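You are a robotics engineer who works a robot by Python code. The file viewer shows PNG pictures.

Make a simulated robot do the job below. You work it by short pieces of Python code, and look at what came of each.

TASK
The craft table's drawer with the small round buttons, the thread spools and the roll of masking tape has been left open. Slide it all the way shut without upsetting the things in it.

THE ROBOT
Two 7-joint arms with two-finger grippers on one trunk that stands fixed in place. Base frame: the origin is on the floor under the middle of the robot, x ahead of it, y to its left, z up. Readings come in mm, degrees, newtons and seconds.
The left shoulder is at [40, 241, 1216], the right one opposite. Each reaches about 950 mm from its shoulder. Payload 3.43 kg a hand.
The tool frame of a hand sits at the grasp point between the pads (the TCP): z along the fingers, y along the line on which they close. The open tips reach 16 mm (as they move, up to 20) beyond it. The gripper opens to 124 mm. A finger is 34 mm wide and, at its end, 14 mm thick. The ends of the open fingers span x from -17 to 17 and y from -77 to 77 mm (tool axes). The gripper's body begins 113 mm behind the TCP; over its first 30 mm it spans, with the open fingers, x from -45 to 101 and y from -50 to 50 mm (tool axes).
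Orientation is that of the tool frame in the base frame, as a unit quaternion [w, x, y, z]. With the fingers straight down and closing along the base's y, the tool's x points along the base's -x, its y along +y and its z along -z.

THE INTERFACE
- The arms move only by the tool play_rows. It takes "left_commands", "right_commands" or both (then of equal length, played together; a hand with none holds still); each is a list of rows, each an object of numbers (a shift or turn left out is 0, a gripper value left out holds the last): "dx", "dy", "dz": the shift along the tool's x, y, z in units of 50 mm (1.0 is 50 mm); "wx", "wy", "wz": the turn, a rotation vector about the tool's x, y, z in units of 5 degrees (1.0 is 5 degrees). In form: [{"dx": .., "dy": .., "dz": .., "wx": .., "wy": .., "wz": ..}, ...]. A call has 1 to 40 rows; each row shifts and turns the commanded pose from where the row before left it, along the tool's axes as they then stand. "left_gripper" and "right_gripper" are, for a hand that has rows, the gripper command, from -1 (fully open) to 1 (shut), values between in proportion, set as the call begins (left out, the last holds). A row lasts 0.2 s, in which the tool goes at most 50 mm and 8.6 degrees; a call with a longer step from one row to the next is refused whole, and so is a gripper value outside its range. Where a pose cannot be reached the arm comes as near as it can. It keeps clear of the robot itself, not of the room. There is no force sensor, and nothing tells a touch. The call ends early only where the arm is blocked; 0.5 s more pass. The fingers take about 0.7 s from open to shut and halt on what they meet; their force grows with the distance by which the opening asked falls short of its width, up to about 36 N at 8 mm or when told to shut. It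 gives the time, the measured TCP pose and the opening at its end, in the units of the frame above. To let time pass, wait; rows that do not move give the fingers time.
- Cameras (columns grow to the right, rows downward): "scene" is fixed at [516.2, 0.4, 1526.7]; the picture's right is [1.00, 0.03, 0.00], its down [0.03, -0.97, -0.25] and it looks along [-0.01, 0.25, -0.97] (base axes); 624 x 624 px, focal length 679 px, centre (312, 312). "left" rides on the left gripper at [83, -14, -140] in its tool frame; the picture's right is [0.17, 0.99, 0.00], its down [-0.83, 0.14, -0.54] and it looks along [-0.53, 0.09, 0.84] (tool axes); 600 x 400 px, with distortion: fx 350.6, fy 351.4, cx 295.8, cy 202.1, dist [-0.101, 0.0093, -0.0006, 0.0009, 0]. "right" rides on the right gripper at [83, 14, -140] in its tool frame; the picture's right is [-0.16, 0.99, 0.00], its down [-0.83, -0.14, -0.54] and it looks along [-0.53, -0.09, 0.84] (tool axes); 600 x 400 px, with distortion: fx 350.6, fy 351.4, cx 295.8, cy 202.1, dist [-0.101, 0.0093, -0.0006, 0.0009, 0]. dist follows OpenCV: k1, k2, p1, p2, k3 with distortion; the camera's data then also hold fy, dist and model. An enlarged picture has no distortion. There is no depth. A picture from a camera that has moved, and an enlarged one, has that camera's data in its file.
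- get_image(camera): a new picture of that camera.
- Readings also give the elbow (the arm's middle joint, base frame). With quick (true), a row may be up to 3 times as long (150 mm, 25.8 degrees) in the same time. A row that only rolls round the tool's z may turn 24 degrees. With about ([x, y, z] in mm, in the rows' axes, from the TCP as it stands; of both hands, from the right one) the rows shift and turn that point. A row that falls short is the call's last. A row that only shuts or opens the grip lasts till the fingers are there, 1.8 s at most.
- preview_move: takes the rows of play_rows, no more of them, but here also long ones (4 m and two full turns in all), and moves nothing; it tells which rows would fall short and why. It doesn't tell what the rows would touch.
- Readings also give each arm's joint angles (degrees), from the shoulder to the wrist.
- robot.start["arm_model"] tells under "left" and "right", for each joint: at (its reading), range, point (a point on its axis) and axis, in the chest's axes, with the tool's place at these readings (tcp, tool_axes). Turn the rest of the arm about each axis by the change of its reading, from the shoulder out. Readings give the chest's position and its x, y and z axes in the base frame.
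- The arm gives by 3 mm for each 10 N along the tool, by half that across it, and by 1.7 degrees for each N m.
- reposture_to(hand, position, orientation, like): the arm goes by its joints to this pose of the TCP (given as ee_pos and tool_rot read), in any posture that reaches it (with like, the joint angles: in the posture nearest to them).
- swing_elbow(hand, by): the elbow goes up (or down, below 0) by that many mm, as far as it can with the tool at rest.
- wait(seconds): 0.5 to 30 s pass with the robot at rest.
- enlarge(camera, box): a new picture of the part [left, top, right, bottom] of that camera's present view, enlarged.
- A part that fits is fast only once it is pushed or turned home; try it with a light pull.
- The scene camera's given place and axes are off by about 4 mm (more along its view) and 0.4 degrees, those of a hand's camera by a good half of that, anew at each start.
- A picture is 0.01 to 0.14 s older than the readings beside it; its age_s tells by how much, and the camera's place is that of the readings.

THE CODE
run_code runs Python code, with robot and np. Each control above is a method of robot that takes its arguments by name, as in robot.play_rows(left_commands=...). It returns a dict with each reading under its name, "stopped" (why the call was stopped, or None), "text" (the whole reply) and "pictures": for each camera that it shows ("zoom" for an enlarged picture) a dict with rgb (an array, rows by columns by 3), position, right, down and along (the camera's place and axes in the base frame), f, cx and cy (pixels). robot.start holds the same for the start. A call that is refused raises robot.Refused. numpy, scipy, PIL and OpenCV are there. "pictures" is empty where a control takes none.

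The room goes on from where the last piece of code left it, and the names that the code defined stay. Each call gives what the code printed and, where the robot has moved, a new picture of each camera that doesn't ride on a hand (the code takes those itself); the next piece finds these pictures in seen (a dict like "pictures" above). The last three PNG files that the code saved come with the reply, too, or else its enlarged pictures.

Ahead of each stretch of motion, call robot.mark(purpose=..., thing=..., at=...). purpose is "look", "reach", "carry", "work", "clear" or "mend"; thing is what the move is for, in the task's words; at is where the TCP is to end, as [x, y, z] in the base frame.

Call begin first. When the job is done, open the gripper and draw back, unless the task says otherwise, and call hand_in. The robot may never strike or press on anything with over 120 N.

Request:
begin()

```text
The code runs in /workdir/runs/start0.
time: 0.0
left_ee_pos: [551.4, 317.5, 927.0]
left_tool_rot: [0.0, -0.092, 0.996, 0.0]
left_width: 124.3
left_joint angles: [62.6, 49.3, -57.7, 95.2, 118.6, -127.4, 95.0]
left_elbow: [278.6, 503.1, 1111.3]
right_ee_pos: [544.7, -157.6, 867.0]
right_tool_rot: [0.001, -0.091, 0.996, 0.0]
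right_width: 124.1
right_joint angles: [65.0, 33.2, -70.9, 94.1, 109.4, -118.1, 85.8]
right_elbow: [339.8, -417.1, 1089.9]
chest position: [0.3, -0.2, 1215.3]
chest axes: [[1.0, 0.0, 0.0], [0.0, 1.0, 0.0], [0.0, 0.0, 1.0]]
at 0 s; pictures: scene
```

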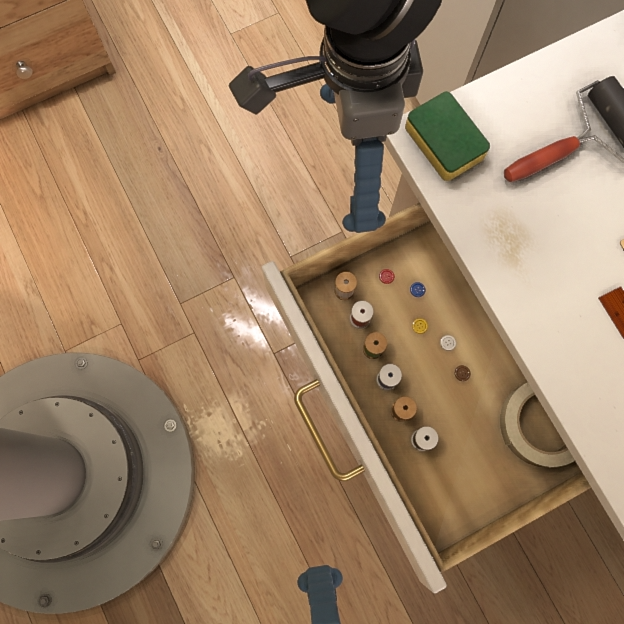

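```python
from PIL import Image
import json
print(robot.start.keys())
print({k:v for k,v in robot.start['pictures']['scene'].items() if k!='rgb'})
L=robot.get_image(camera='left'); R=robot.get_image(camera='right')
for n,p in (('left',L),('right',R)):
    q=p['pictures'][n]
    print({k:v for k,v in q.items() if k!='rgb'})
    Image.fromarray(q['rgb']).resize((1200,800),Image.LANCZOS).save(n+'.png')
Z=robot.enlarge(camera='scene',box=[240,190,624,610])
print({k:v for k,v in Z['pictures']['zoom'].items() if k!='rgb'},Z['pictures']['zoom']['rgb'].shape)
Image.fromarray(Z['pictures']['zoom']['rgb']).save('z.png')
print(robot.start['arm_model'])
```

```text
dict_keys(['stopped', 'text', 'time', 'left_ee_pos', 'left_tool_rot', 'left_width', 'left_joint angles', 'left_elbow', 'right_ee_pos', 'right_tool_rot', 'right_width', 'right_joint angles', 'right_elbow', 'chest position', 'chest axes', 'pictures', 'arm_model'])
{'position': array([5.1620e+02, 4.0000e-01, 1.5267e+03]), 'right': array([0.9996, 0.0292, 0.    ]), 'down': array([ 0.0283, -0.9679, -0.2497]), 'along': array([-0.0073,  0.2495, -0.9683]), 'f': 679.3, 'cx': 312.0, 'cy': 312.0, 'age_s': 0.059}
{'position': array([ 471.9,  289.2, 1065.4]), 'right': array([-3.412e-01,  9.400e-01, -5.000e-04]), 'down': array([0.7914, 0.2875, 0.5394]), 'along': array([ 0.5072,  0.1837, -0.842 ]), 'f': 350.6, 'cx': 295.8, 'cy': 202.1, 'fy': 351.4, 'dist': array([-0.101 ,  0.0093, -0.0006,  0.0009,  0.    ]), 'model': 'radial', 'age_s': 0.038}
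{'position': array([ 459.9, -159.3, 1005.9]), 'right': array([-0.0169,  0.9999, -0.001 ]), 'down': array([0.8412, 0.0148, 0.5406]), 'along': array([ 0.5406,  0.0083, -0.8413]), 'f': 350.6, 'cx': 295.8, 'cy': 202.1, 'fy': 351.4, 'dist': array([-0.101 ,  0.0093, -0.0006,  0.0009,  0.    ]), 'model': 'radial', 'age_s': 0.047}
{'position': array([5.1620e+02, 4.0000e-01, 1.5267e+03]), 'right': array([0.9996, 0.0292, 0.    ]), 'down': array([ 0.0283, -0.9679, -0.2497]), 'along': array([-0.0073,  0.2495, -0.9683]), 'f': 1009.3, 'cx': 160.5, 'cy': 181.3, 'age_s': 0.059} (624, 624, 3)
{'left': {'at': [62.59, 49.27, -57.7, 95.18, 118.55, -127.43, 95.02], 'range': [[-66.0, 170.0], [-23.0, 147.0], [-147.0, 147.0], [2.0, 144.0], [-164.0, 164.0], [-164.0, 164.0], [-172.0, 172.0]], 'point': [[40.0, 168.3, 0.0], [40.0, 241.2, 0.0], [103.6, 324.5, -33.0], [277.6, 501.6, -104.4], [378.7, 457.8, -91.3], [550.5, 318.1, -44.8], [550.5, 318.1, -99.8]], 'axis': [[0.0, -1.0, 0.0], [0.4604, 0.0, 0.8877], [-0.5792, -0.7578, 0.3004], [-0.0297, -0.3486, -0.9368], [-0.759, 0.6177, -0.2058], [-0.862, -0.0829, 0.5], [-0.0002, 0.0002, 1.0]], 'slides': [False, False, False, False, False, False, False], 'tcp': [550.5, 318.0, -289.8], 'tool_axes': [[-0.9832, -0.1827, -0.0002], [-0.1827, 0.9832, -0.0003], [0.0002, -0.0002, -1.0]]}, 'right': {'at': [64.96, 33.2, -70.86, 94.15, 109.39, -118.13, 85.76], 'range': [[-66.0, 170.0], [-23.0, 147.0], [-147.0, 147.0], [2.0, 144.0], [-164.0, 164.0], [-164.0, 164.0], [-172.0, 172.0]], 'point': [[40.0, -168.4, 0.0], [40.0, -241.3, 0.0], [123.3, -301.4, -38.9], [336.7, -417.1, -127.3], [420.3, -344.2, -127.1], [545.0, -156.9, -103.7], [545.0, -156.9, -158.7]], 'axis': [[0.0, -1.0, 0.0], [-0.4232, 0.0, -0.906], [0.7581, -0.5476, -0.3541], [0.2372, -0.2743, 0.9319], [0.551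, 0.8281, 0.1035], [0.8609, 0.0936, -0.5001], [0.0001, 0.0001, -1.0]], 'slides': [False, False, False, False, False, False, False], 'tcp': [545.0, -156.9, -348.7], 'tool_axes': [[-0.9834, -0.1813, -0.0001], [-0.1813, 0.9834, 0.0001], [0.0001, 0.0001, -1.0]]}}
at 0 s; pictures: left.png, right.png, z.png
```

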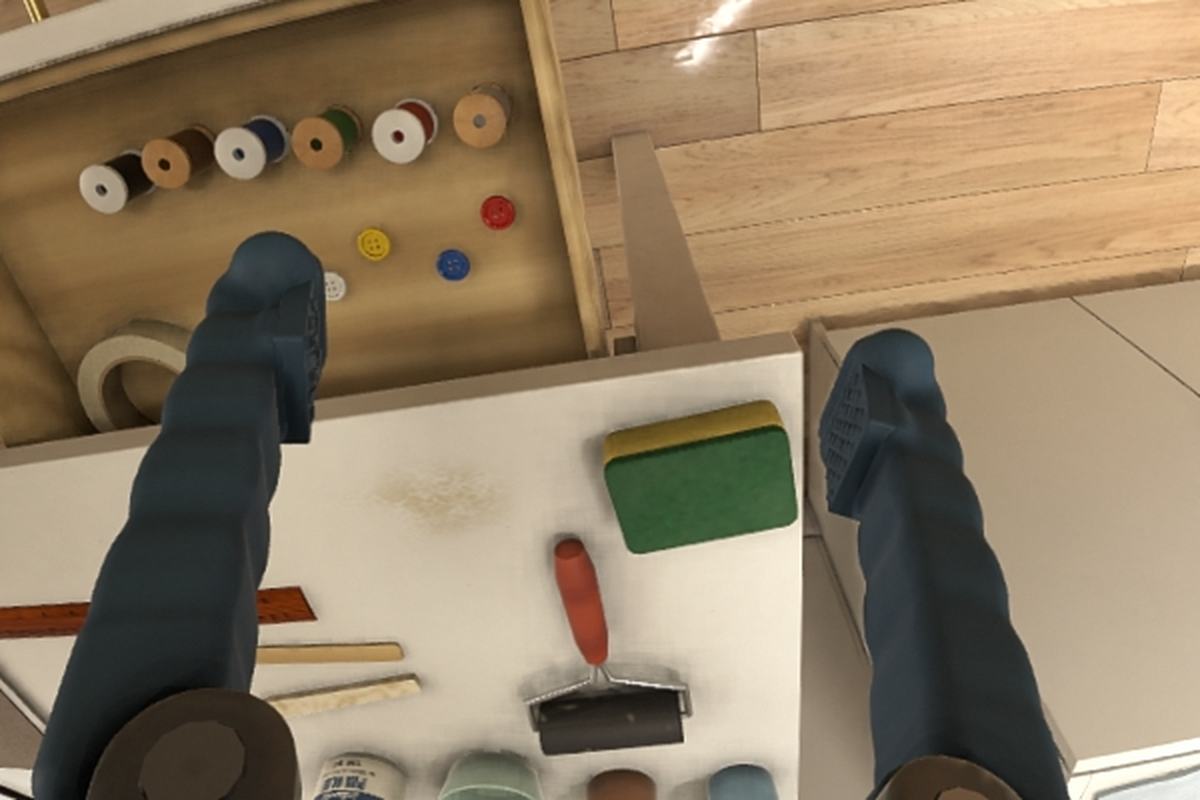

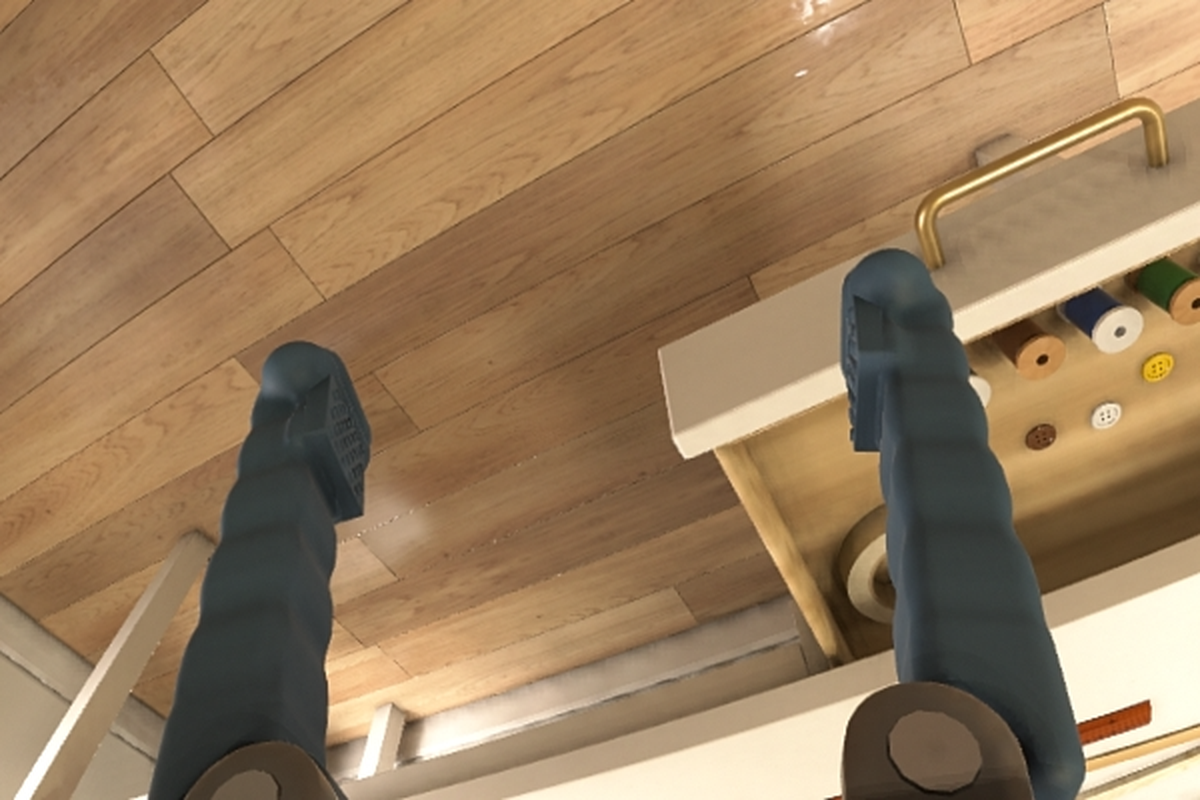

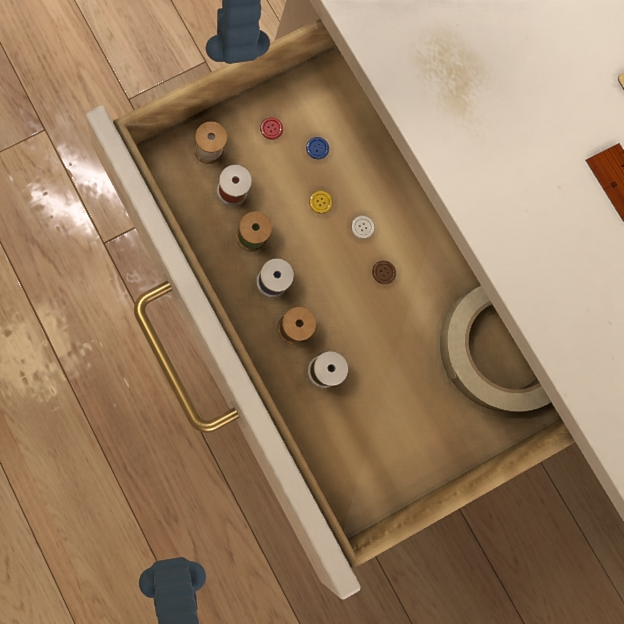

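```python
import cv2
from PIL import ImageDraw
S=robot.start['pictures']['scene']; LP=L['pictures']['left']; RP=R['pictures']['right']
def zoom(cam,box,fn):
    z=robot.enlarge(camera=cam,box=box)['pictures']['zoom']
    Image.fromarray(z['rgb']).save(fn)
    print(fn,z['rgb'].shape,{k:v for k,v in z.items() if k!='rgb'})
    return z
z1=zoom('scene',[250,340,410,500],'z1.png')
z2=zoom('right',[420,20,600,200],'z2.png')
z3=zoom('right',[300,130,500,330],'z3.png')
```

```text
z1.png (624, 624, 3) {'position': array([5.1620e+02, 4.0000e-01, 1.5267e+03]), 'right': array([0.9996, 0.0292, 0.    ]), 'down': array([ 0.0283, -0.9679, -0.2497]), 'along': array([-0.0073,  0.2495, -0.9683]), 'f': 2649.4, 'cx': 241.8, 'cy': -109.2, 'age_s': 0.059}
z2.png (396, 600, 3) {'position': array([ 459.9, -159.3, 1005.9]), 'right': array([-0.0169,  0.9999, -0.001 ]), 'down': array([0.8412, 0.0148, 0.5406]), 'along': array([ 0.5406,  0.0083, -0.8413]), 'f': 685.5, 'cx': -82.0, 'cy': 399.6, 'age_s': 0.047}
z3.png (396, 600, 3) {'position': array([ 459.9, -159.3, 1005.9]), 'right': array([-0.0169,  0.9999, -0.001 ]), 'down': array([0.8412, 0.0148, 0.5406]), 'along': array([ 0.5406,  0.0083, -0.8413]), 'f': 663.6, 'cx': 92.8, 'cy': 141.4, 'age_s': 0.047}
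at 0 s; pictures: z1.png, z2.png, z3.png
```

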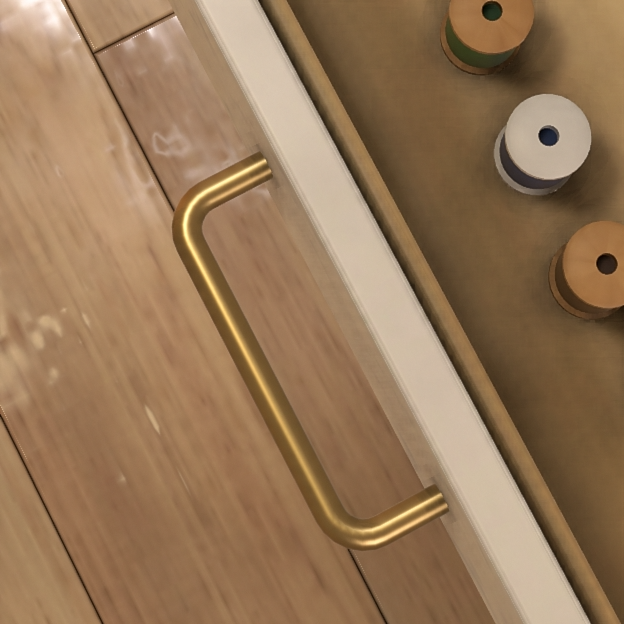

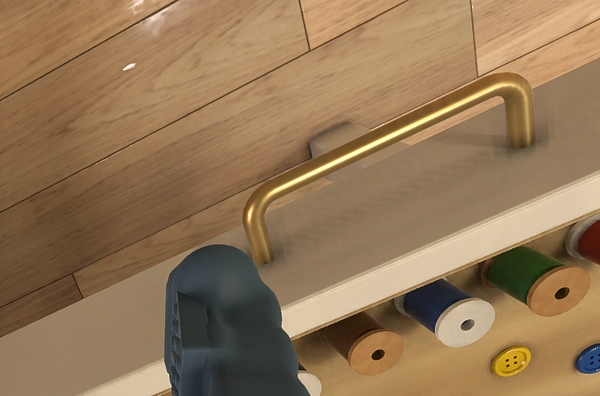

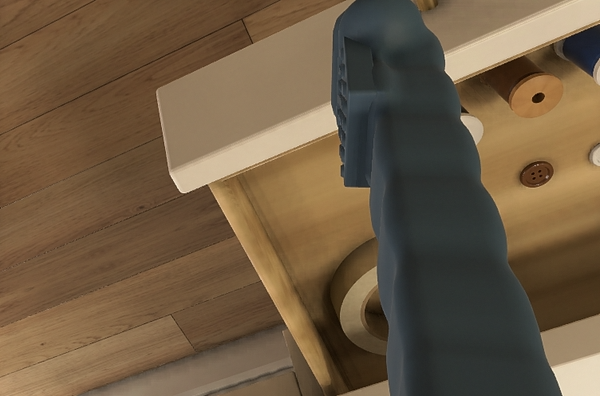

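```python
def ray(c,u,v):
    if 'dist' in c:
        K=np.array([[c['f'],0,c['cx']],[0,c['fy'],c['cy']],[0,0,1]])
        x,y=cv2.undistortPoints(np.array([[[u,v]]],float),K,np.array(c['dist']))[0,0]
    else:
        x=(u-c['cx'])/c['f']; y=(v-c['cy'])/c['f']
    d=x*np.array(c['right'])+y*np.array(c['down'])+np.array(c['along'])
    return np.array(c['position'],float),d/np.linalg.norm(d)
def tri(*rs):
    A=np.zeros((3,3));b=np.zeros(3)
    for o,d in rs:
        M=np.eye(3)-np.outer(d,d);A+=M;b+=M@o
    p=np.linalg.solve(A,b)
    return p.round(1),[round(float(np.linalg.norm(np.cross(p-o,d))),1) for o,d in rs]
def atz(r,z):
    o,d=r; return (o+d*(z-o[2])/d[2]).round(1)
def proj(c,p):
    q=np.array(p,float)-c['position']; x=q@c['right']/(q@c['along']); y=q@c['down']/(q@c['along'])
    if 'dist' in c:
        k=c['dist']; r2=x*x+y*y; s=1+k[0]*r2+k[1]*r2*r2
        return c['cx']+c['f']*x*s, c['cy']+c['fy']*y*s
    return c['cx']+c['f']*x,c['cy']+c['f']*y
z0=Z['pictures']['zoom']
print('postA',tri(ray(z1,268,163),ray(z2,521,146)))
print('postB',tri(ray(z1,443,499),ray(z2,263,261)))
print('bendA',tri(ray(z1,188,214),ray(z2,511,84)))
print('bendB',tri(ray(z1,352,532),ray(z2,255,202)))
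print('front corner outer',tri(ray(z0,343,598),ray(z3,171,169)))
print('front corner inner',tri(ray(z0,360,590),ray(z3,183,193)))
print('blue spool',tri(ray(z1,548,135),ray(z2,467,325),ray(LP,239/2,154/2)))
print('brown spool',tri(ray(z1,606,264),ray(z2,378,355),ray(LP,164/2,165/2)))
print('yellow',tri(ray(z0,320,202),ray(z2,511,360),ray(LP,373/2,244/2)))
print('red',tri(ray(z0,272,128),ray(LP,497/2,212/2)))
print('table corner',tri(ray(S,385,136),ray(LP,802/2,351/2)))
print('ruler corner',tri(ray(S,599,298),ray(LP,302/2,587/2)))
print('roller',tri(ray(S,507,175),ray(LP,569/2,545/2)))
a=zoom('scene',[340,40,500,200],'z1.png')
b=zoom('left',[270,110,450,290],'z2.png')
c=zoom('scene',[400,440,624,624],'z3.png')
```

```text
postA (array([525.3, 129.2, 666.8]), [4.6, 4.6])
postB (array([583.2,  22.5, 670.6]), [5.0, 5.0])
bendA (array([499.3, 112.3, 665.2]), [4.0, 4.0])
bendB (array([554.8,  12.1, 665.1]), [4.6, 4.6])
front corner outer (array([ 657.4, -112. ,  720.5]), [3.8, 3.8])
front corner inner (array([ 669.2, -105.3,  725.7]), [3.7, 3.7])
blue spool (array([615.3, 136.6, 679.9]), [5.7, 4.0, 2.1])
brown spool (array([633.7,  95.5, 681.3]), [5.7, 4.0, 2.5])
yellow (array([658.9, 210.6, 639.5]), [5.8, 3.6, 3.2])
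red (array([610. , 278.7, 654.1]), [1.2, 1.2])
table corner (array([599.1, 450.2, 732.5]), [6.5, 6.5])
ruler corner (array([847.8, 227. , 759.7]), [2.4, 2.4])
roller (array([741.2, 372.7, 773.5]), [0.5, 0.5])
z1.png (624, 624, 3) {'position': array([5.1620e+02, 4.0000e-01, 1.5267e+03]), 'right': array([0.9996, 0.0292, 0.    ]), 'down': array([ 0.0283, -0.9679, -0.2497]), 'along': array([-0.0073,  0.2495, -0.9683]), 'f': 2649.4, 'cx': -109.2, 'cy': 1060.8, 'age_s': 0.059}
z2.png (396, 600, 3) {'position': array([ 471.9,  289.2, 1065.4]), 'right': array([-3.412e-01,  9.400e-01, -5.000e-04]), 'down': array([0.7914, 0.2875, 0.5394]), 'along': array([ 0.5072,  0.1837, -0.842 ]), 'f': 752.7, 'cx': 157.9, 'cy': 202.2, 'age_s': 0.038}
z3.png (624, 624, 3) {'position': array([5.1620e+02, 4.0000e-01, 1.5267e+03]), 'right': array([0.9996, 0.0292, 0.    ]), 'down': array([ 0.0283, -0.9679, -0.2497]), 'along': array([-0.0073,  0.2495, -0.9683]), 'f': 1892.5, 'cx': -245.1, 'cy': -245.1, 'age_s': 0.059}
at 0 s; pictures: z1.png, z2.png, z3.png
```

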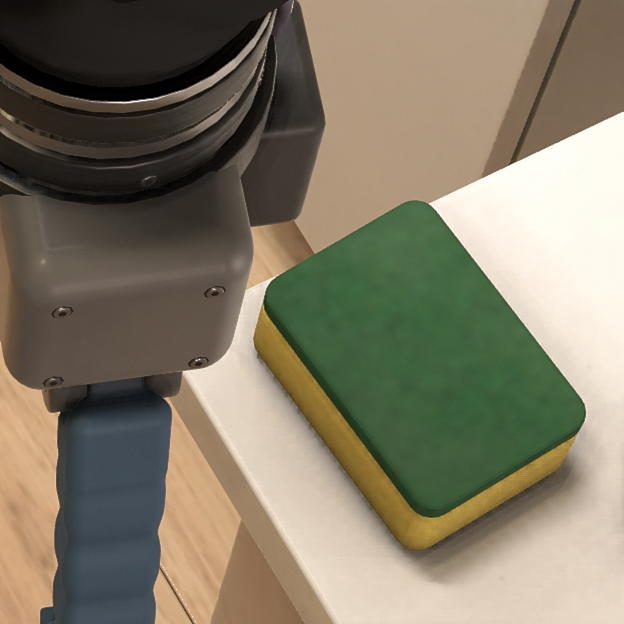

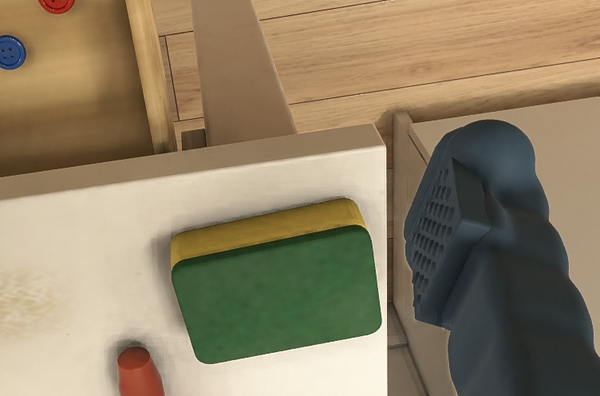

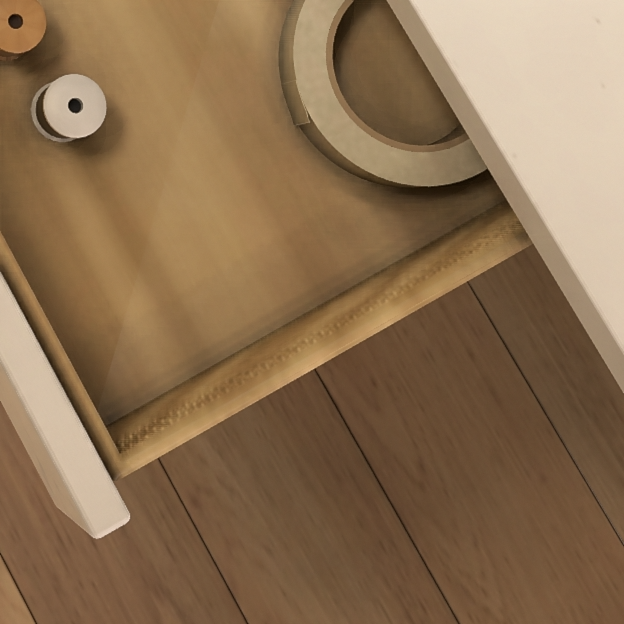

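```python
a=zoom('left',[20,20,280,160],'z1.png')
b=zoom('left',[270,140,370,206],'z2.png')
c=zoom('right',[340,260,490,360],'z3.png')
for n in ('z1','z2','z3'):
    im=Image.open(n+'.png'); im.resize((im.width*2,im.height*2),Image.LANCZOS).save(n+'.png')
```

```text
z1.png (396, 600, 3) {'position': array([ 471.9,  289.2, 1065.4]), 'right': array([-3.412e-01,  9.400e-01, -5.000e-04]), 'down': array([0.7914, 0.2875, 0.5394]), 'along': array([ 0.5072,  0.1837, -0.842 ]), 'f': 722.6, 'cx': 632.6, 'cy': 449.0, 'age_s': 0.038}
z2.png (396, 600, 3) {'position': array([ 471.9,  289.2, 1065.4]), 'right': array([-3.412e-01,  9.400e-01, -5.000e-04]), 'down': array([0.7914, 0.2875, 0.5394]), 'along': array([ 0.5072,  0.1837, -0.842 ]), 'f': 2091.9, 'cx': 154.3, 'cy': 372.1, 'age_s': 0.038}
z3.png (396, 600, 3) {'position': array([ 459.9, -159.3, 1005.9]), 'right': array([-0.0169,  0.9999, -0.001 ]), 'down': array([0.8412, 0.0148, 0.5406]), 'along': array([ 0.5406,  0.0083, -0.8413]), 'f': 1277.3, 'cx': -154.3, 'cy': -211.3, 'age_s': 0.047}
at 0 s; pictures: z1.png, z2.png, z3.png
```

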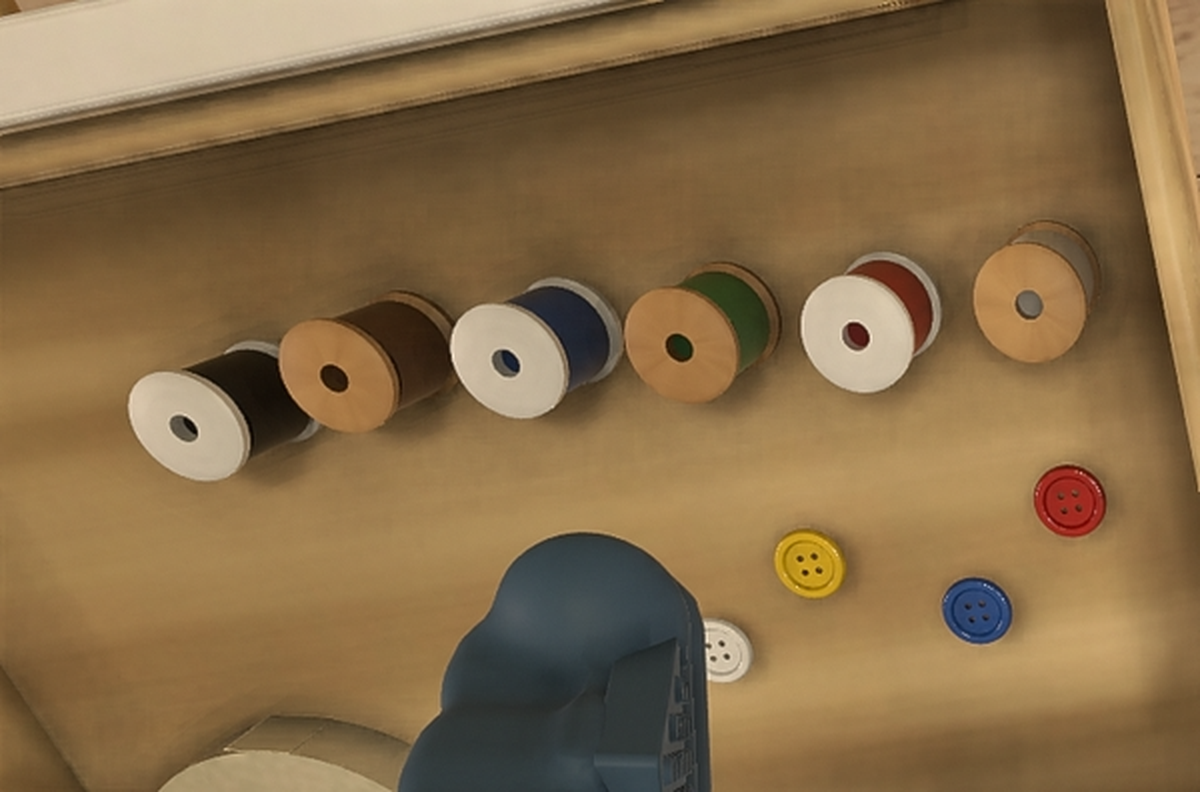

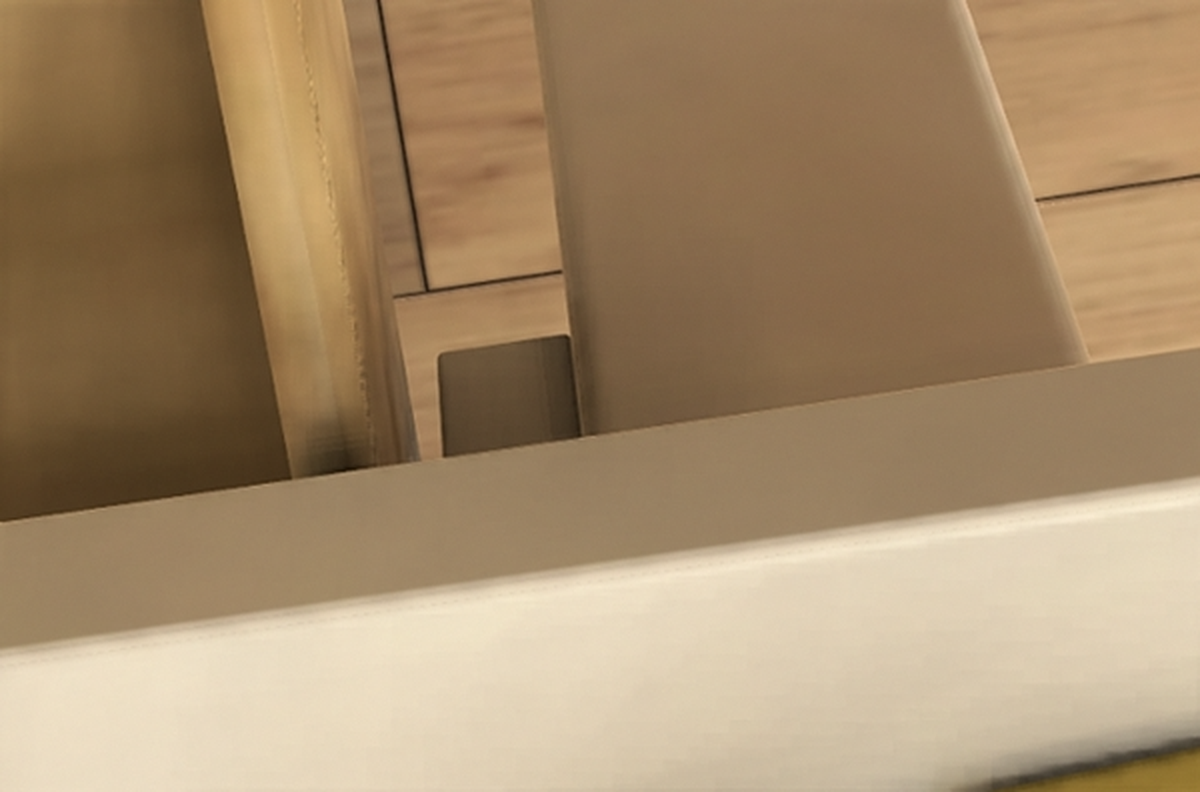

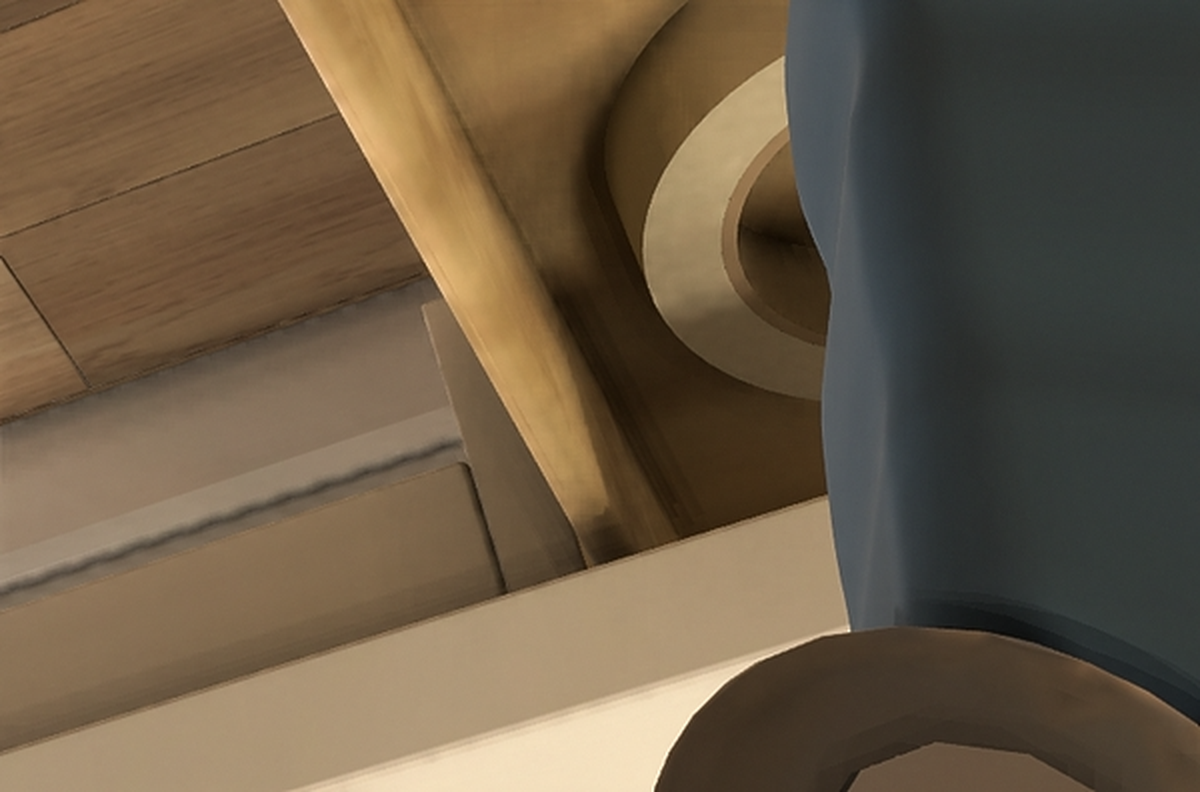

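```python
from scipy.optimize import least_squares
from scipy.spatial.transform import Rotation as Rot
z1=robot.enlarge(camera='scene',box=[250,340,410,500])['pictures']['zoom']
h=lambda c,u,v:(c,u/2,v/2)
obs={
'S1':[('s',z0,211,136),('l',*h(a,1029,304))],
'S2':[('s',z0,235,180),('l',*h(a,856,335))],
'S3':[('s',z1,492,10),('l',*h(a,680,346)),('r',z2,562,293)],
'S4':[('s',z1,548,135),('l',*h(a,506,362)),('r',z2,467,325)],
'S5':[('s',z1,606,264),('l',*h(a,335,377)),('r',z2,378,355)],
'S6':[('s',z0,331,368),('l',*h(a,184,427))],
'red':[('s',z0,272,128),('l',*h(a,1070,501))],
'blue':[('s',z0,317.5,147.5),('l',*h(a,977,611))],
'yel':[('s',z0,320.5,202),('l',*h(a,810,564)),('r',z2,511,360)],
'whi':[('s',z0,362.5,227),('l',*h(a,718,650)),('r',RP,553,207.5)],
'bro':[('s',z0,384,272),('r',z3,537,174)],
'postA':[('s',z1,268,163),('r',z2,521,146)],
'postB':[('s',z1,443,499),('r',z2,263,261)],
'cout':[('s',z0,343,598),('r',z3,171,169)],
'cin':[('s',z0,360,590),('r',z3,183,193)],
'ruler':[('s',S,599,298),('l',LP,151,293.5)],
}
names=list(obs)
def cray(x,k,c,u,v):
    o,d=ray(c,u,v); i='slr'.index(k)
    return o+x[6*i:6*i+3], Rot.from_rotvec(np.radians(x[6*i+3:6*i+6])).apply(d)
sig=np.array([3,3,5,.3,.3,.3]+[2,2,2,.2,.2,.2]*2)
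def res(x):
    r=list(x[:18]/sig); P=x[18:].reshape(-1,3)
    for n,p in zip(names,P):
        for ob in obs[n]:
            o,d=cray(x,*ob); r+=list(np.cross(p-o,d)/(0.6 if n[0] in 'Sybw' or n=='red' else 1.5))
    g=lambda n:P[names.index(n)]
    zb=np.array([g(n)[2] for n in('red','blue','yel','whi','bro')]); r+=list((zb-zb.mean())/0.7)
    r.append((g('postA')[2]-g('postB')[2])/0.7)
    return np.array(r)
x0=np.r_[np.zeros(18),np.concatenate([tri(*[ray(*o[1:]) for o in obs[n]])[0] for n in names])]
sol=least_squares(res,x0); X=sol.x
print(X[:18].reshape(3,6).round(2), sol.cost)
for n,p in zip(names,X[18:].reshape(-1,3)): print(n,p.round(1))
cr=lambda *ob:cray(X,*ob)
zt=X[18:].reshape(-1,3)[names.index('cout')][2]
p1=atz(cr('s',z0,87,113),zt);p2=atz(cr('s',z0,343,598),zt)
print('front outer top edge',p1,p2,np.degrees(np.arctan2(*(p1-p2)[[1,0]]))-90,np.linalg.norm(p1-p2))
for zz in (745,750,755,760,765):
    q=[atz(cr('s',S,392,143),zz),atz(cr('s',z0,330,0),zz),atz(cr('s',z0,624,499),zz),atz(cr('l',*h(b,0,652)),zz),atz(cr('l',*h(b,1200,484)),zz),atz(cr('l',LP,2,234),zz),atz(cr('r',*h(c,290,790)),zz),atz(cr('r',*h(c,848,626)),zz)]
    n=np.array([np.cos(np.radians(28)),np.sin(np.radians(28)),0])
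    print(zz,[round(float(k@n),1) for k in q])
print(p1@n,p2@n)
```

```text
[[ 1.29 -1.92  2.87 -0.14 -0.31  0.2 ]
 [ 1.08 -0.12 -2.34 -0.    0.11  0.03]
 [-1.65  0.97  1.89  0.17 -0.02 -0.01]] 6.765254879011901
S1 [557.8 257.5 680.7]
S2 [579.6 218.5 680.6]
S3 [597.8 177.4 680.8]
S4 [616.6 136.6 680.9]
S5 [635.2  95.8 681.2]
S6 [661.1  59.9 682.3]
red [615.7 279.6 640.6]
blue [657.9 262.1 640.7]
yel [660.3 211.  640.5]
whi [697.8 189.2 640.9]
bro [716.1 148.8 640.7]
postA [526.8 125.6 674.7]
postB [585.   21.1 674.7]
cout [ 662.8 -112.7  716.5]
cin [ 674.5 -105.9  722.1]
ruler [857.2 226.9 750.6]
front outer top edge [450.9 263.4 716.5] [ 662.9 -113.   716.5] 29.38954278469447 431.9964814671527
745 [737.4, 745.6, 750.6, 740.8, 738.6, 750.1, 755.4, 753.5]
750 [735.6, 743.8, 748.7, 737.9, 735.6, 746.9, 747.3, 745.5]
755 [733.8, 741.9, 746.8, 734.9, 732.7, 743.8, 739.1, 737.4]
760 [732.0, 740.0, 744.9, 732.0, 729.9, 740.7, 731.0, 729.4]
765 [730.2, 738.2, 743.1, 729.1, 727.0, 737.7, 723.0, 721.3]
521.7798792578938 532.255672711377
at 0 s; pictures: 014_zoom.png
```

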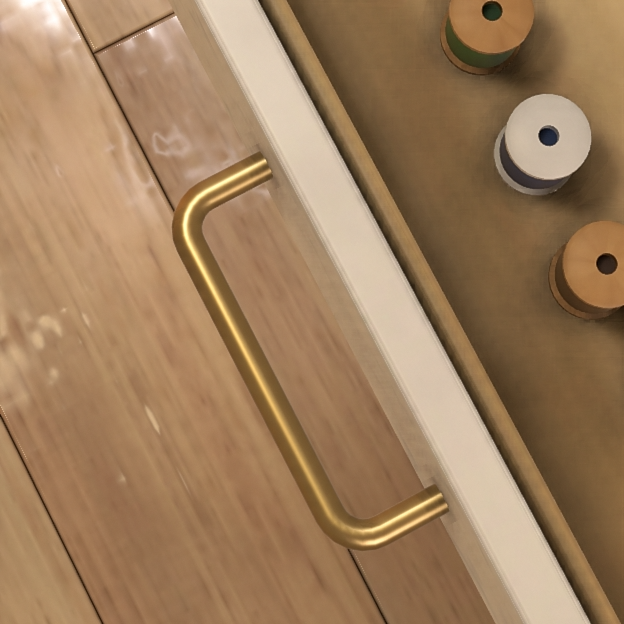

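```python
yaw=np.radians(29.5); n=np.array([np.cos(yaw),np.sin(yaw),0]); t=np.array([-np.sin(yaw),np.cos(yaw),0]); up=np.array([0,0,1.])
D=lambda p:np.array([p@n,p@t,p[2]]).round(1)
W=lambda a_,b_,z:a_*n+b_*t+z*up
P=dict(zip(names,X[18:].reshape(-1,3)))
for k in('postA','postB','cout','cin'): print(k,D(P[k]))
print('ends',D(p1),D(p2))
print('bar',D(atz(cr('s',z1,205,274),674.7)),D(atz(cr('s',z1,318,490),674.7)),D(atz(cr('r',z2,290,181),674.7)),D(atz(cr('r',z2,480,91),674.7)))
for zz in (748,750,752):
    q=[atz(cr('s',z0,330,0),zz),atz(cr('s',z0,624,499),zz),atz(cr('l',*h(b,0,652)),zz),atz(cr('l',*h(b,1200,484)),zz),atz(cr('l',LP,2,234),zz),atz(cr('r',*h(c,290,790)),zz),atz(cr('r',*h(c,848,626)),zz)]
    print(zz,[D(k)[0] for k in q])
def atn(r,v):
    o,d=r; return D(o+d*(v-o@n)/(d@n))
print('table lower edge',atn(cr('l',*h(b,0,521)),748),atn(cr('r',*h(c,828,495)),748))
print('front bottom corner',atn(cr('r',z3,156,90),521),'top',atn(cr('r',z3,171,169),521))
print('leg foot',D(atz(cr('l',LP,612/2,137/2),0)),D(atz(cr('l',LP,649/2,131/2),0)),D(atz(cr('r',RP,194/2,531/2),0)))
for v in (760,770,780,790):
    print(v,'L',atn(cr('l',*h(b,438,353)),v),atn(cr('l',*h(b,568,335)),v),'R',atn(cr('r',*h(c,423,305)),v),atn(cr('r',*h(c,465,462)),v))
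```

```text
postA [ 520.3 -150.1  674.7]
postB [ 519.6 -269.7  674.7]
cout [ 521.3 -424.4  716.5]
cin [ 534.9 -424.3  722.1]
ends [522.1   7.2 716.5] [ 521.3 -424.8  716.5]
bar [ 485.4 -172.1  674.7] [ 485.7 -248.6  674.7] [ 485.3 -249.   674.7] [ 485.5 -165.3  674.7]
748 [np.float64(744.5), np.float64(737.8), np.float64(738.3), np.float64(738.8), np.float64(738.4), np.float64(738.4), np.float64(739.1)]
750 [np.float64(743.8), np.float64(737.1), np.float64(737.1), np.float64(737.6), np.float64(737.3), np.float64(735.2), np.float64(736.0)]
752 [np.float64(743.0), np.float64(736.3), np.float64(735.9), np.float64(736.5), np.float64(736.1), np.float64(731.9), np.float64(732.7)]
table lower edge [748.  -44.4 706.3] [ 748.  -368.4  718.5]
front bottom corner [ 521.  -424.8  627.3] top [ 521.  -424.   716.9]
leg foot [771.4  12.6   0. ] [771.7  67.2   0. ] [  773.6 -1521.8     0. ]
760 L [760.   -1.7 661.3] [760.   12.4 661.6] R [ 760.  -427.6  641.6] [ 760.  -428.9  680.5]
770 L [770.   -2.6 641.7] [770.   12.1 642.1] R [ 770.  -429.1  633.2] [ 770.  -430.4  673. ]
780 L [780.   -3.6 622.2] [780.   11.8 622.6] R [ 780.  -430.5  624.9] [ 780.  -431.9  665.6]
790 L [790.   -4.6 602.7] [790.   11.5 603.1] R [ 790.  -432.   616.5] [ 790.  -433.3  658.1]
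at 0 s; pictures: none, as the robot has not moved
```

```python
from scipy.spatial.transform import Slerp
def q2R(q): return Rot.from_quat([q[1],q[2],q[3],q[0]])
def rows_from(poses):
    out=[]
    for (pa,Ra),(pb,Rb) in zip(poses[:-1],poses[1:]):
        d=Ra.inv().apply(pb-pa)/50; w=np.degrees((Ra.inv()*Rb).as_rotvec())/5
        out.append(dict(dx=float(d[0]),dy=float(d[1]),dz=float(d[2]),wx=float(w[0]),wy=float(w[1]),wz=float(w[2])))
    return out
def toolR(tilt,yw=29.5):
    y=np.radians(yw); f=np.array([np.cos(y),np.sin(y),0]); s=np.array([-np.sin(y),np.cos(y),0])
    z=np.cos(np.radians(tilt))*f-np.sin(np.radians(tilt))*up
    return Rot.from_matrix(np.c_[np.cross(s,z),s,z])
def bez(C,s):
    C=[np.array(c,float) for c in C]
    while len(C)>1: C=[(1-s)*p+s*q for p,q in zip(C[:-1],C[1:])]
    return C[0]
p0=np.array(robot.start['left_ee_pos']); R0=q2R(robot.start['left_tool_rot'])
print(D(p0))
R1=toolR(35); TT=-108; ZZ=668
pre=W(472,TT,ZZ)
C=[p0,W(530,-45,880),W(440,TT,750),pre]
N=16
ss=[(1-np.cos(np.pi*i/N))/2 for i in range(N+1)]
sl=Slerp([0,1],Rot.concatenate([R0,R1]))
poses=[(bez(C,s),sl(min(1,s))) for s in ss]
for p,Rr in poses: print(D(p),D(Rr.apply([0,0,100])))
reach=rows_from(poses)
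print(max(np.linalg.norm([r['dx'],r['dy'],r['dz']]) for r in reach),max(np.linalg.norm([r['wx'],r['wy'],r['wz']]) for r in reach))
print(robot.preview_move(left_commands=reach)['text'])
push=rows_from([(W(v,TT,ZZ),R1) for v in np.linspace(472,765,12)])
pv=robot.preview_move(left_commands=reach+push); print(pv['text']); print(pv.keys())
```

```text
[636.3   4.8 927. ]
[636.3   4.8 927. ] [   0.    0. -100.]
[633.2   3.4 925.6] [   0.9   -0.2 -100. ]
[ 6.242e+02 -9.000e-01  9.213e+02] [  3.6  -0.6 -99.9]
[609.8  -8.  913.4] [  8.   -1.2 -99.7]
[591.  -17.7 901.4] [ 13.9  -2.  -99. ]
[569.  -29.5 884.8] [ 21.1  -2.8 -97.7]
[545.6 -42.8 863.6] [ 29.1  -3.4 -95.6]
[522.8 -56.8 838.5] [ 37.6  -3.9 -92.6]
[502.3 -70.3 810.6] [ 46.1  -4.1 -88.6]
[485.8 -82.4 781.8] [ 54.3  -3.9 -83.9]
[474.1 -92.2 753.8] [ 61.6  -3.4 -78.7]
[467.6 -99.5 728.3] [ 68.   -2.8 -73.3]
[ 465.5 -104.2  706.7] [ 73.1  -2.  -68.2]
[ 466.4 -106.7  689.7] [ 77.   -1.2 -63.7]
[ 468.9 -107.7  677.6] [ 79.8  -0.6 -60.3]
[ 471.1 -108.   670.4] [ 81.4  -0.2 -58.1]
[ 472. -108.  668.] [ 81.9  -0.  -57.4]
0.7420363714563624 1.130157116818631
every row is in reach
every row is in reach
dict_keys(['stopped', 'text', 'every row is in reach', 'pictures'])
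at 0 s; pictures: scene
```

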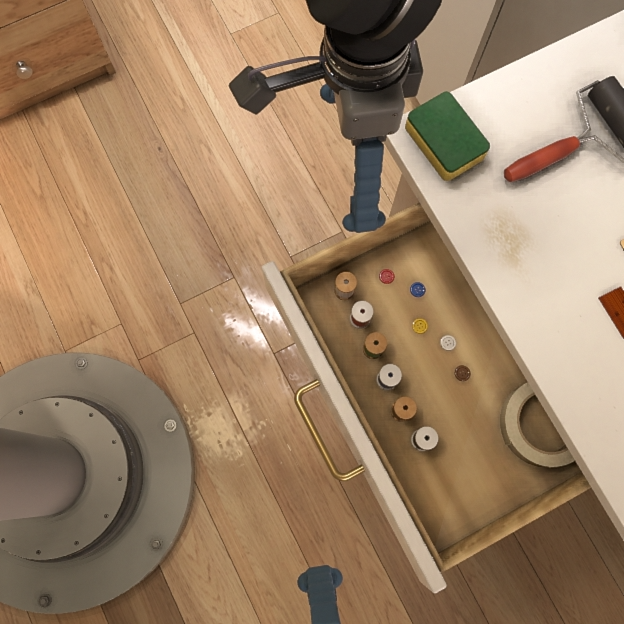

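```python
TT=-104
pre=W(474,TT,ZZ)
C=[p0,W(530,-45,880),W(445,TT,750),pre]
poses=[(bez(C,s),sl(min(1,s))) for s in ss]
reach=rows_from(poses)
robot.mark(purpose='reach',thing="the open drawer's front",at=[float(v) for v in pre.round(1)])
r=robot.play_rows(left_commands=reach,left_gripper=1)
print(r['text'])
def state(r):
    p=np.array(r['left_ee_pos']); Rr=q2R(r['left_tool_rot'])
    print('TCP n,t,z',D(p),'rot err',np.degrees((R1.inv()*Rr).as_rotvec()).round(2),'width',r['left_width'],'stopped',r['stopped'])
    return p,Rr
state(r)
L1=robot.get_image(camera='left')['pictures']['left']
Image.fromarray(L1['rgb']).resize((1200,800),Image.LANCZOS).save('left.png')
R1p=robot.get_image(camera='right')['pictures']['right']
Image.fromarray(R1p['rgb']).resize((1200,800),Image.LANCZOS).save('right.png')
```

```text
time: 3.9
left_ee_pos: [463.0, 143.1, 666.6]
left_tool_rot: [0.447, -0.226, 0.857, 0.118]
left_width: 0.2
left_joint angles: [29.4, 22.6, -87.5, 95.4, 20.5, -119.6, 152.6]
left_elbow: [214.9, 354.1, 911.1]
right_ee_pos: [544.7, -157.6, 867.0]
right_tool_rot: [0.001, -0.091, 0.996, 0.0]
right_width: 124.1
right_joint angles: [65.0, 33.2, -70.9, 94.1, 109.4, -118.1, 85.8]
right_elbow: [339.8, -417.1, 1089.9]
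left joints allow a turn about the tool's z of: [360.0, -80.0]
chest position: [0.3, -0.2, 1215.3]
chest axes: [[1.0, 0.0, 0.0], [0.0, 1.0, 0.0], [0.0, 0.0, 1.0]]
TCP n,t,z [ 473.4 -103.4  666.6] rot err [-0.05 -0.1  -0.02] width 0.2 stopped None
at 4 s; pictures: scene, left.png, right.png
```

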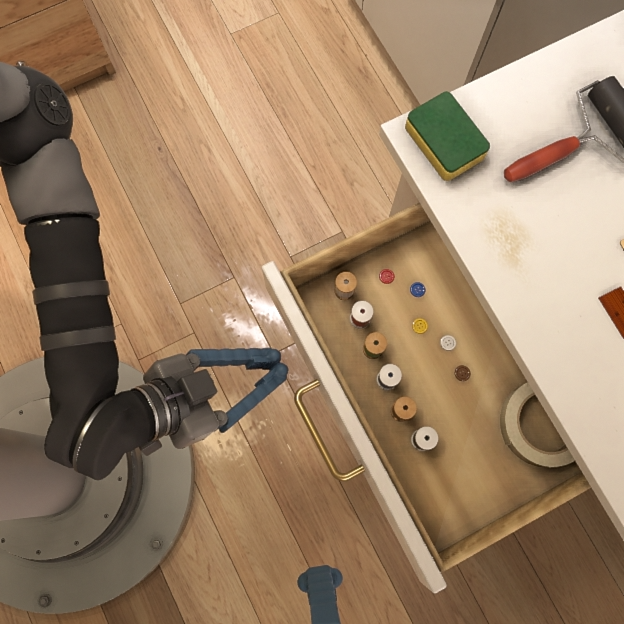

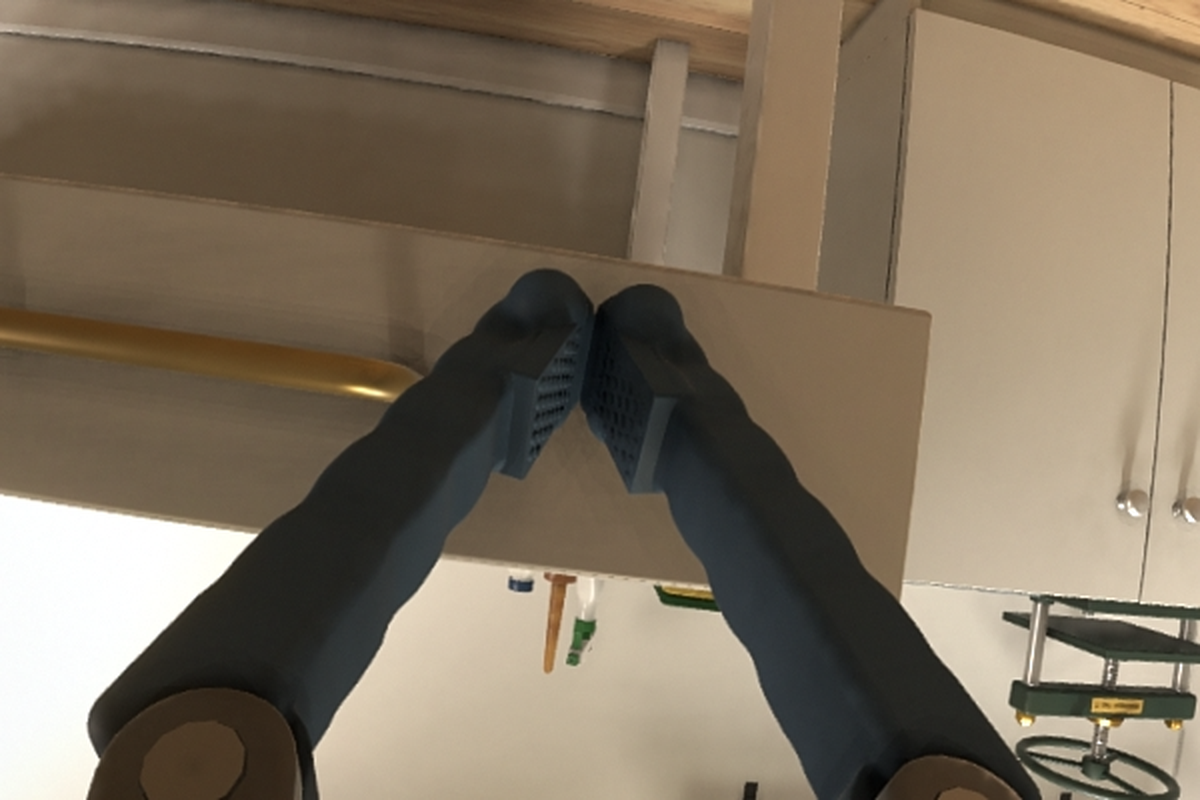

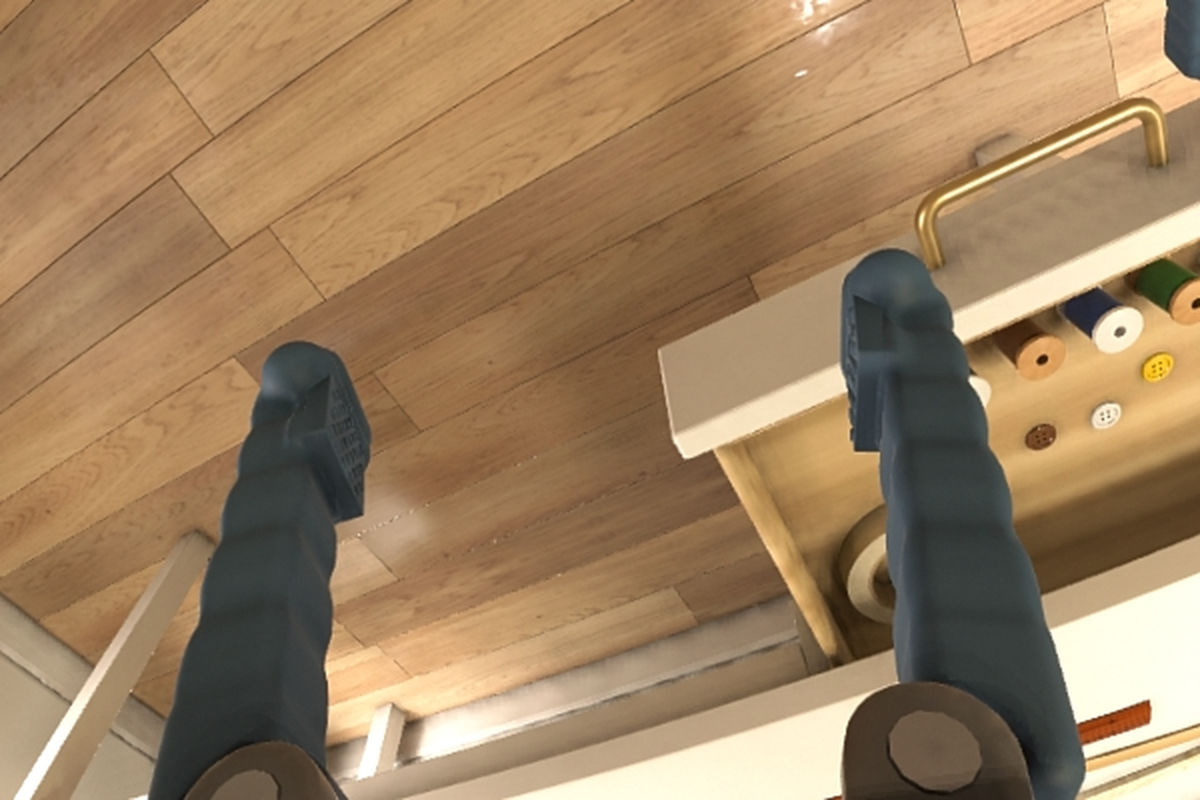

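```python
print('front corner from left cam',atn(ray(L1,465,156.5),521),atn(ray(L1,0,247),521),atn(ray(L1,300,288),521))
v=np.array([2.5,4.5,5,5,5,5,5.5,6.5,8,9.5]+[11]*15+[9.5,8,6,4.5,3,1.5])
v=v*(728-474)/v.sum()
pn=474+np.r_[0,np.cumsum(v)]
push=rows_from([(W(x,TT,ZZ),R1) for x in pn])
print(len(push),v.round(1))
robot.mark(purpose='work',thing='slide the drawer shut',at=[float(x) for x in W(728,TT,ZZ).round(1)])
r=robot.play_rows(left_commands=push)
state(r); print(r['left_joint angles'])
L2=robot.get_image(camera='left')['pictures']['left']
Image.fromarray(L2['rgb']).resize((1200,800),Image.LANCZOS).save('left.png')
R2p=robot.get_image(camera='right')['pictures']['right']
Image.fromarray(R2p['rgb']).resize((1200,800),Image.LANCZOS).save('right.png')
```

```text
front corner from left cam [521.    7.3 621.6] [ 521.  -272.   717.6] [521.  -88.9 717. ]
31 [ 2.5  4.5  5.   5.   5.   5.   5.5  6.5  8.   9.5 11.  11.  11.  11.
 11.  11.  11.  11.  11.  11.  11.  11.  11.  11.  11.   9.5  8.   6.
  4.5  3.   1.5]
TCP n,t,z [ 725.1 -103.4  667.3] rot err [ 0.01 -0.06  0.1 ] width 0.2 stopped None
[50.0, 23.8, -92.3, 64.2, 20.1, -75.7, 132.4]
at 10 s; pictures: scene, left.png, right.png
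```

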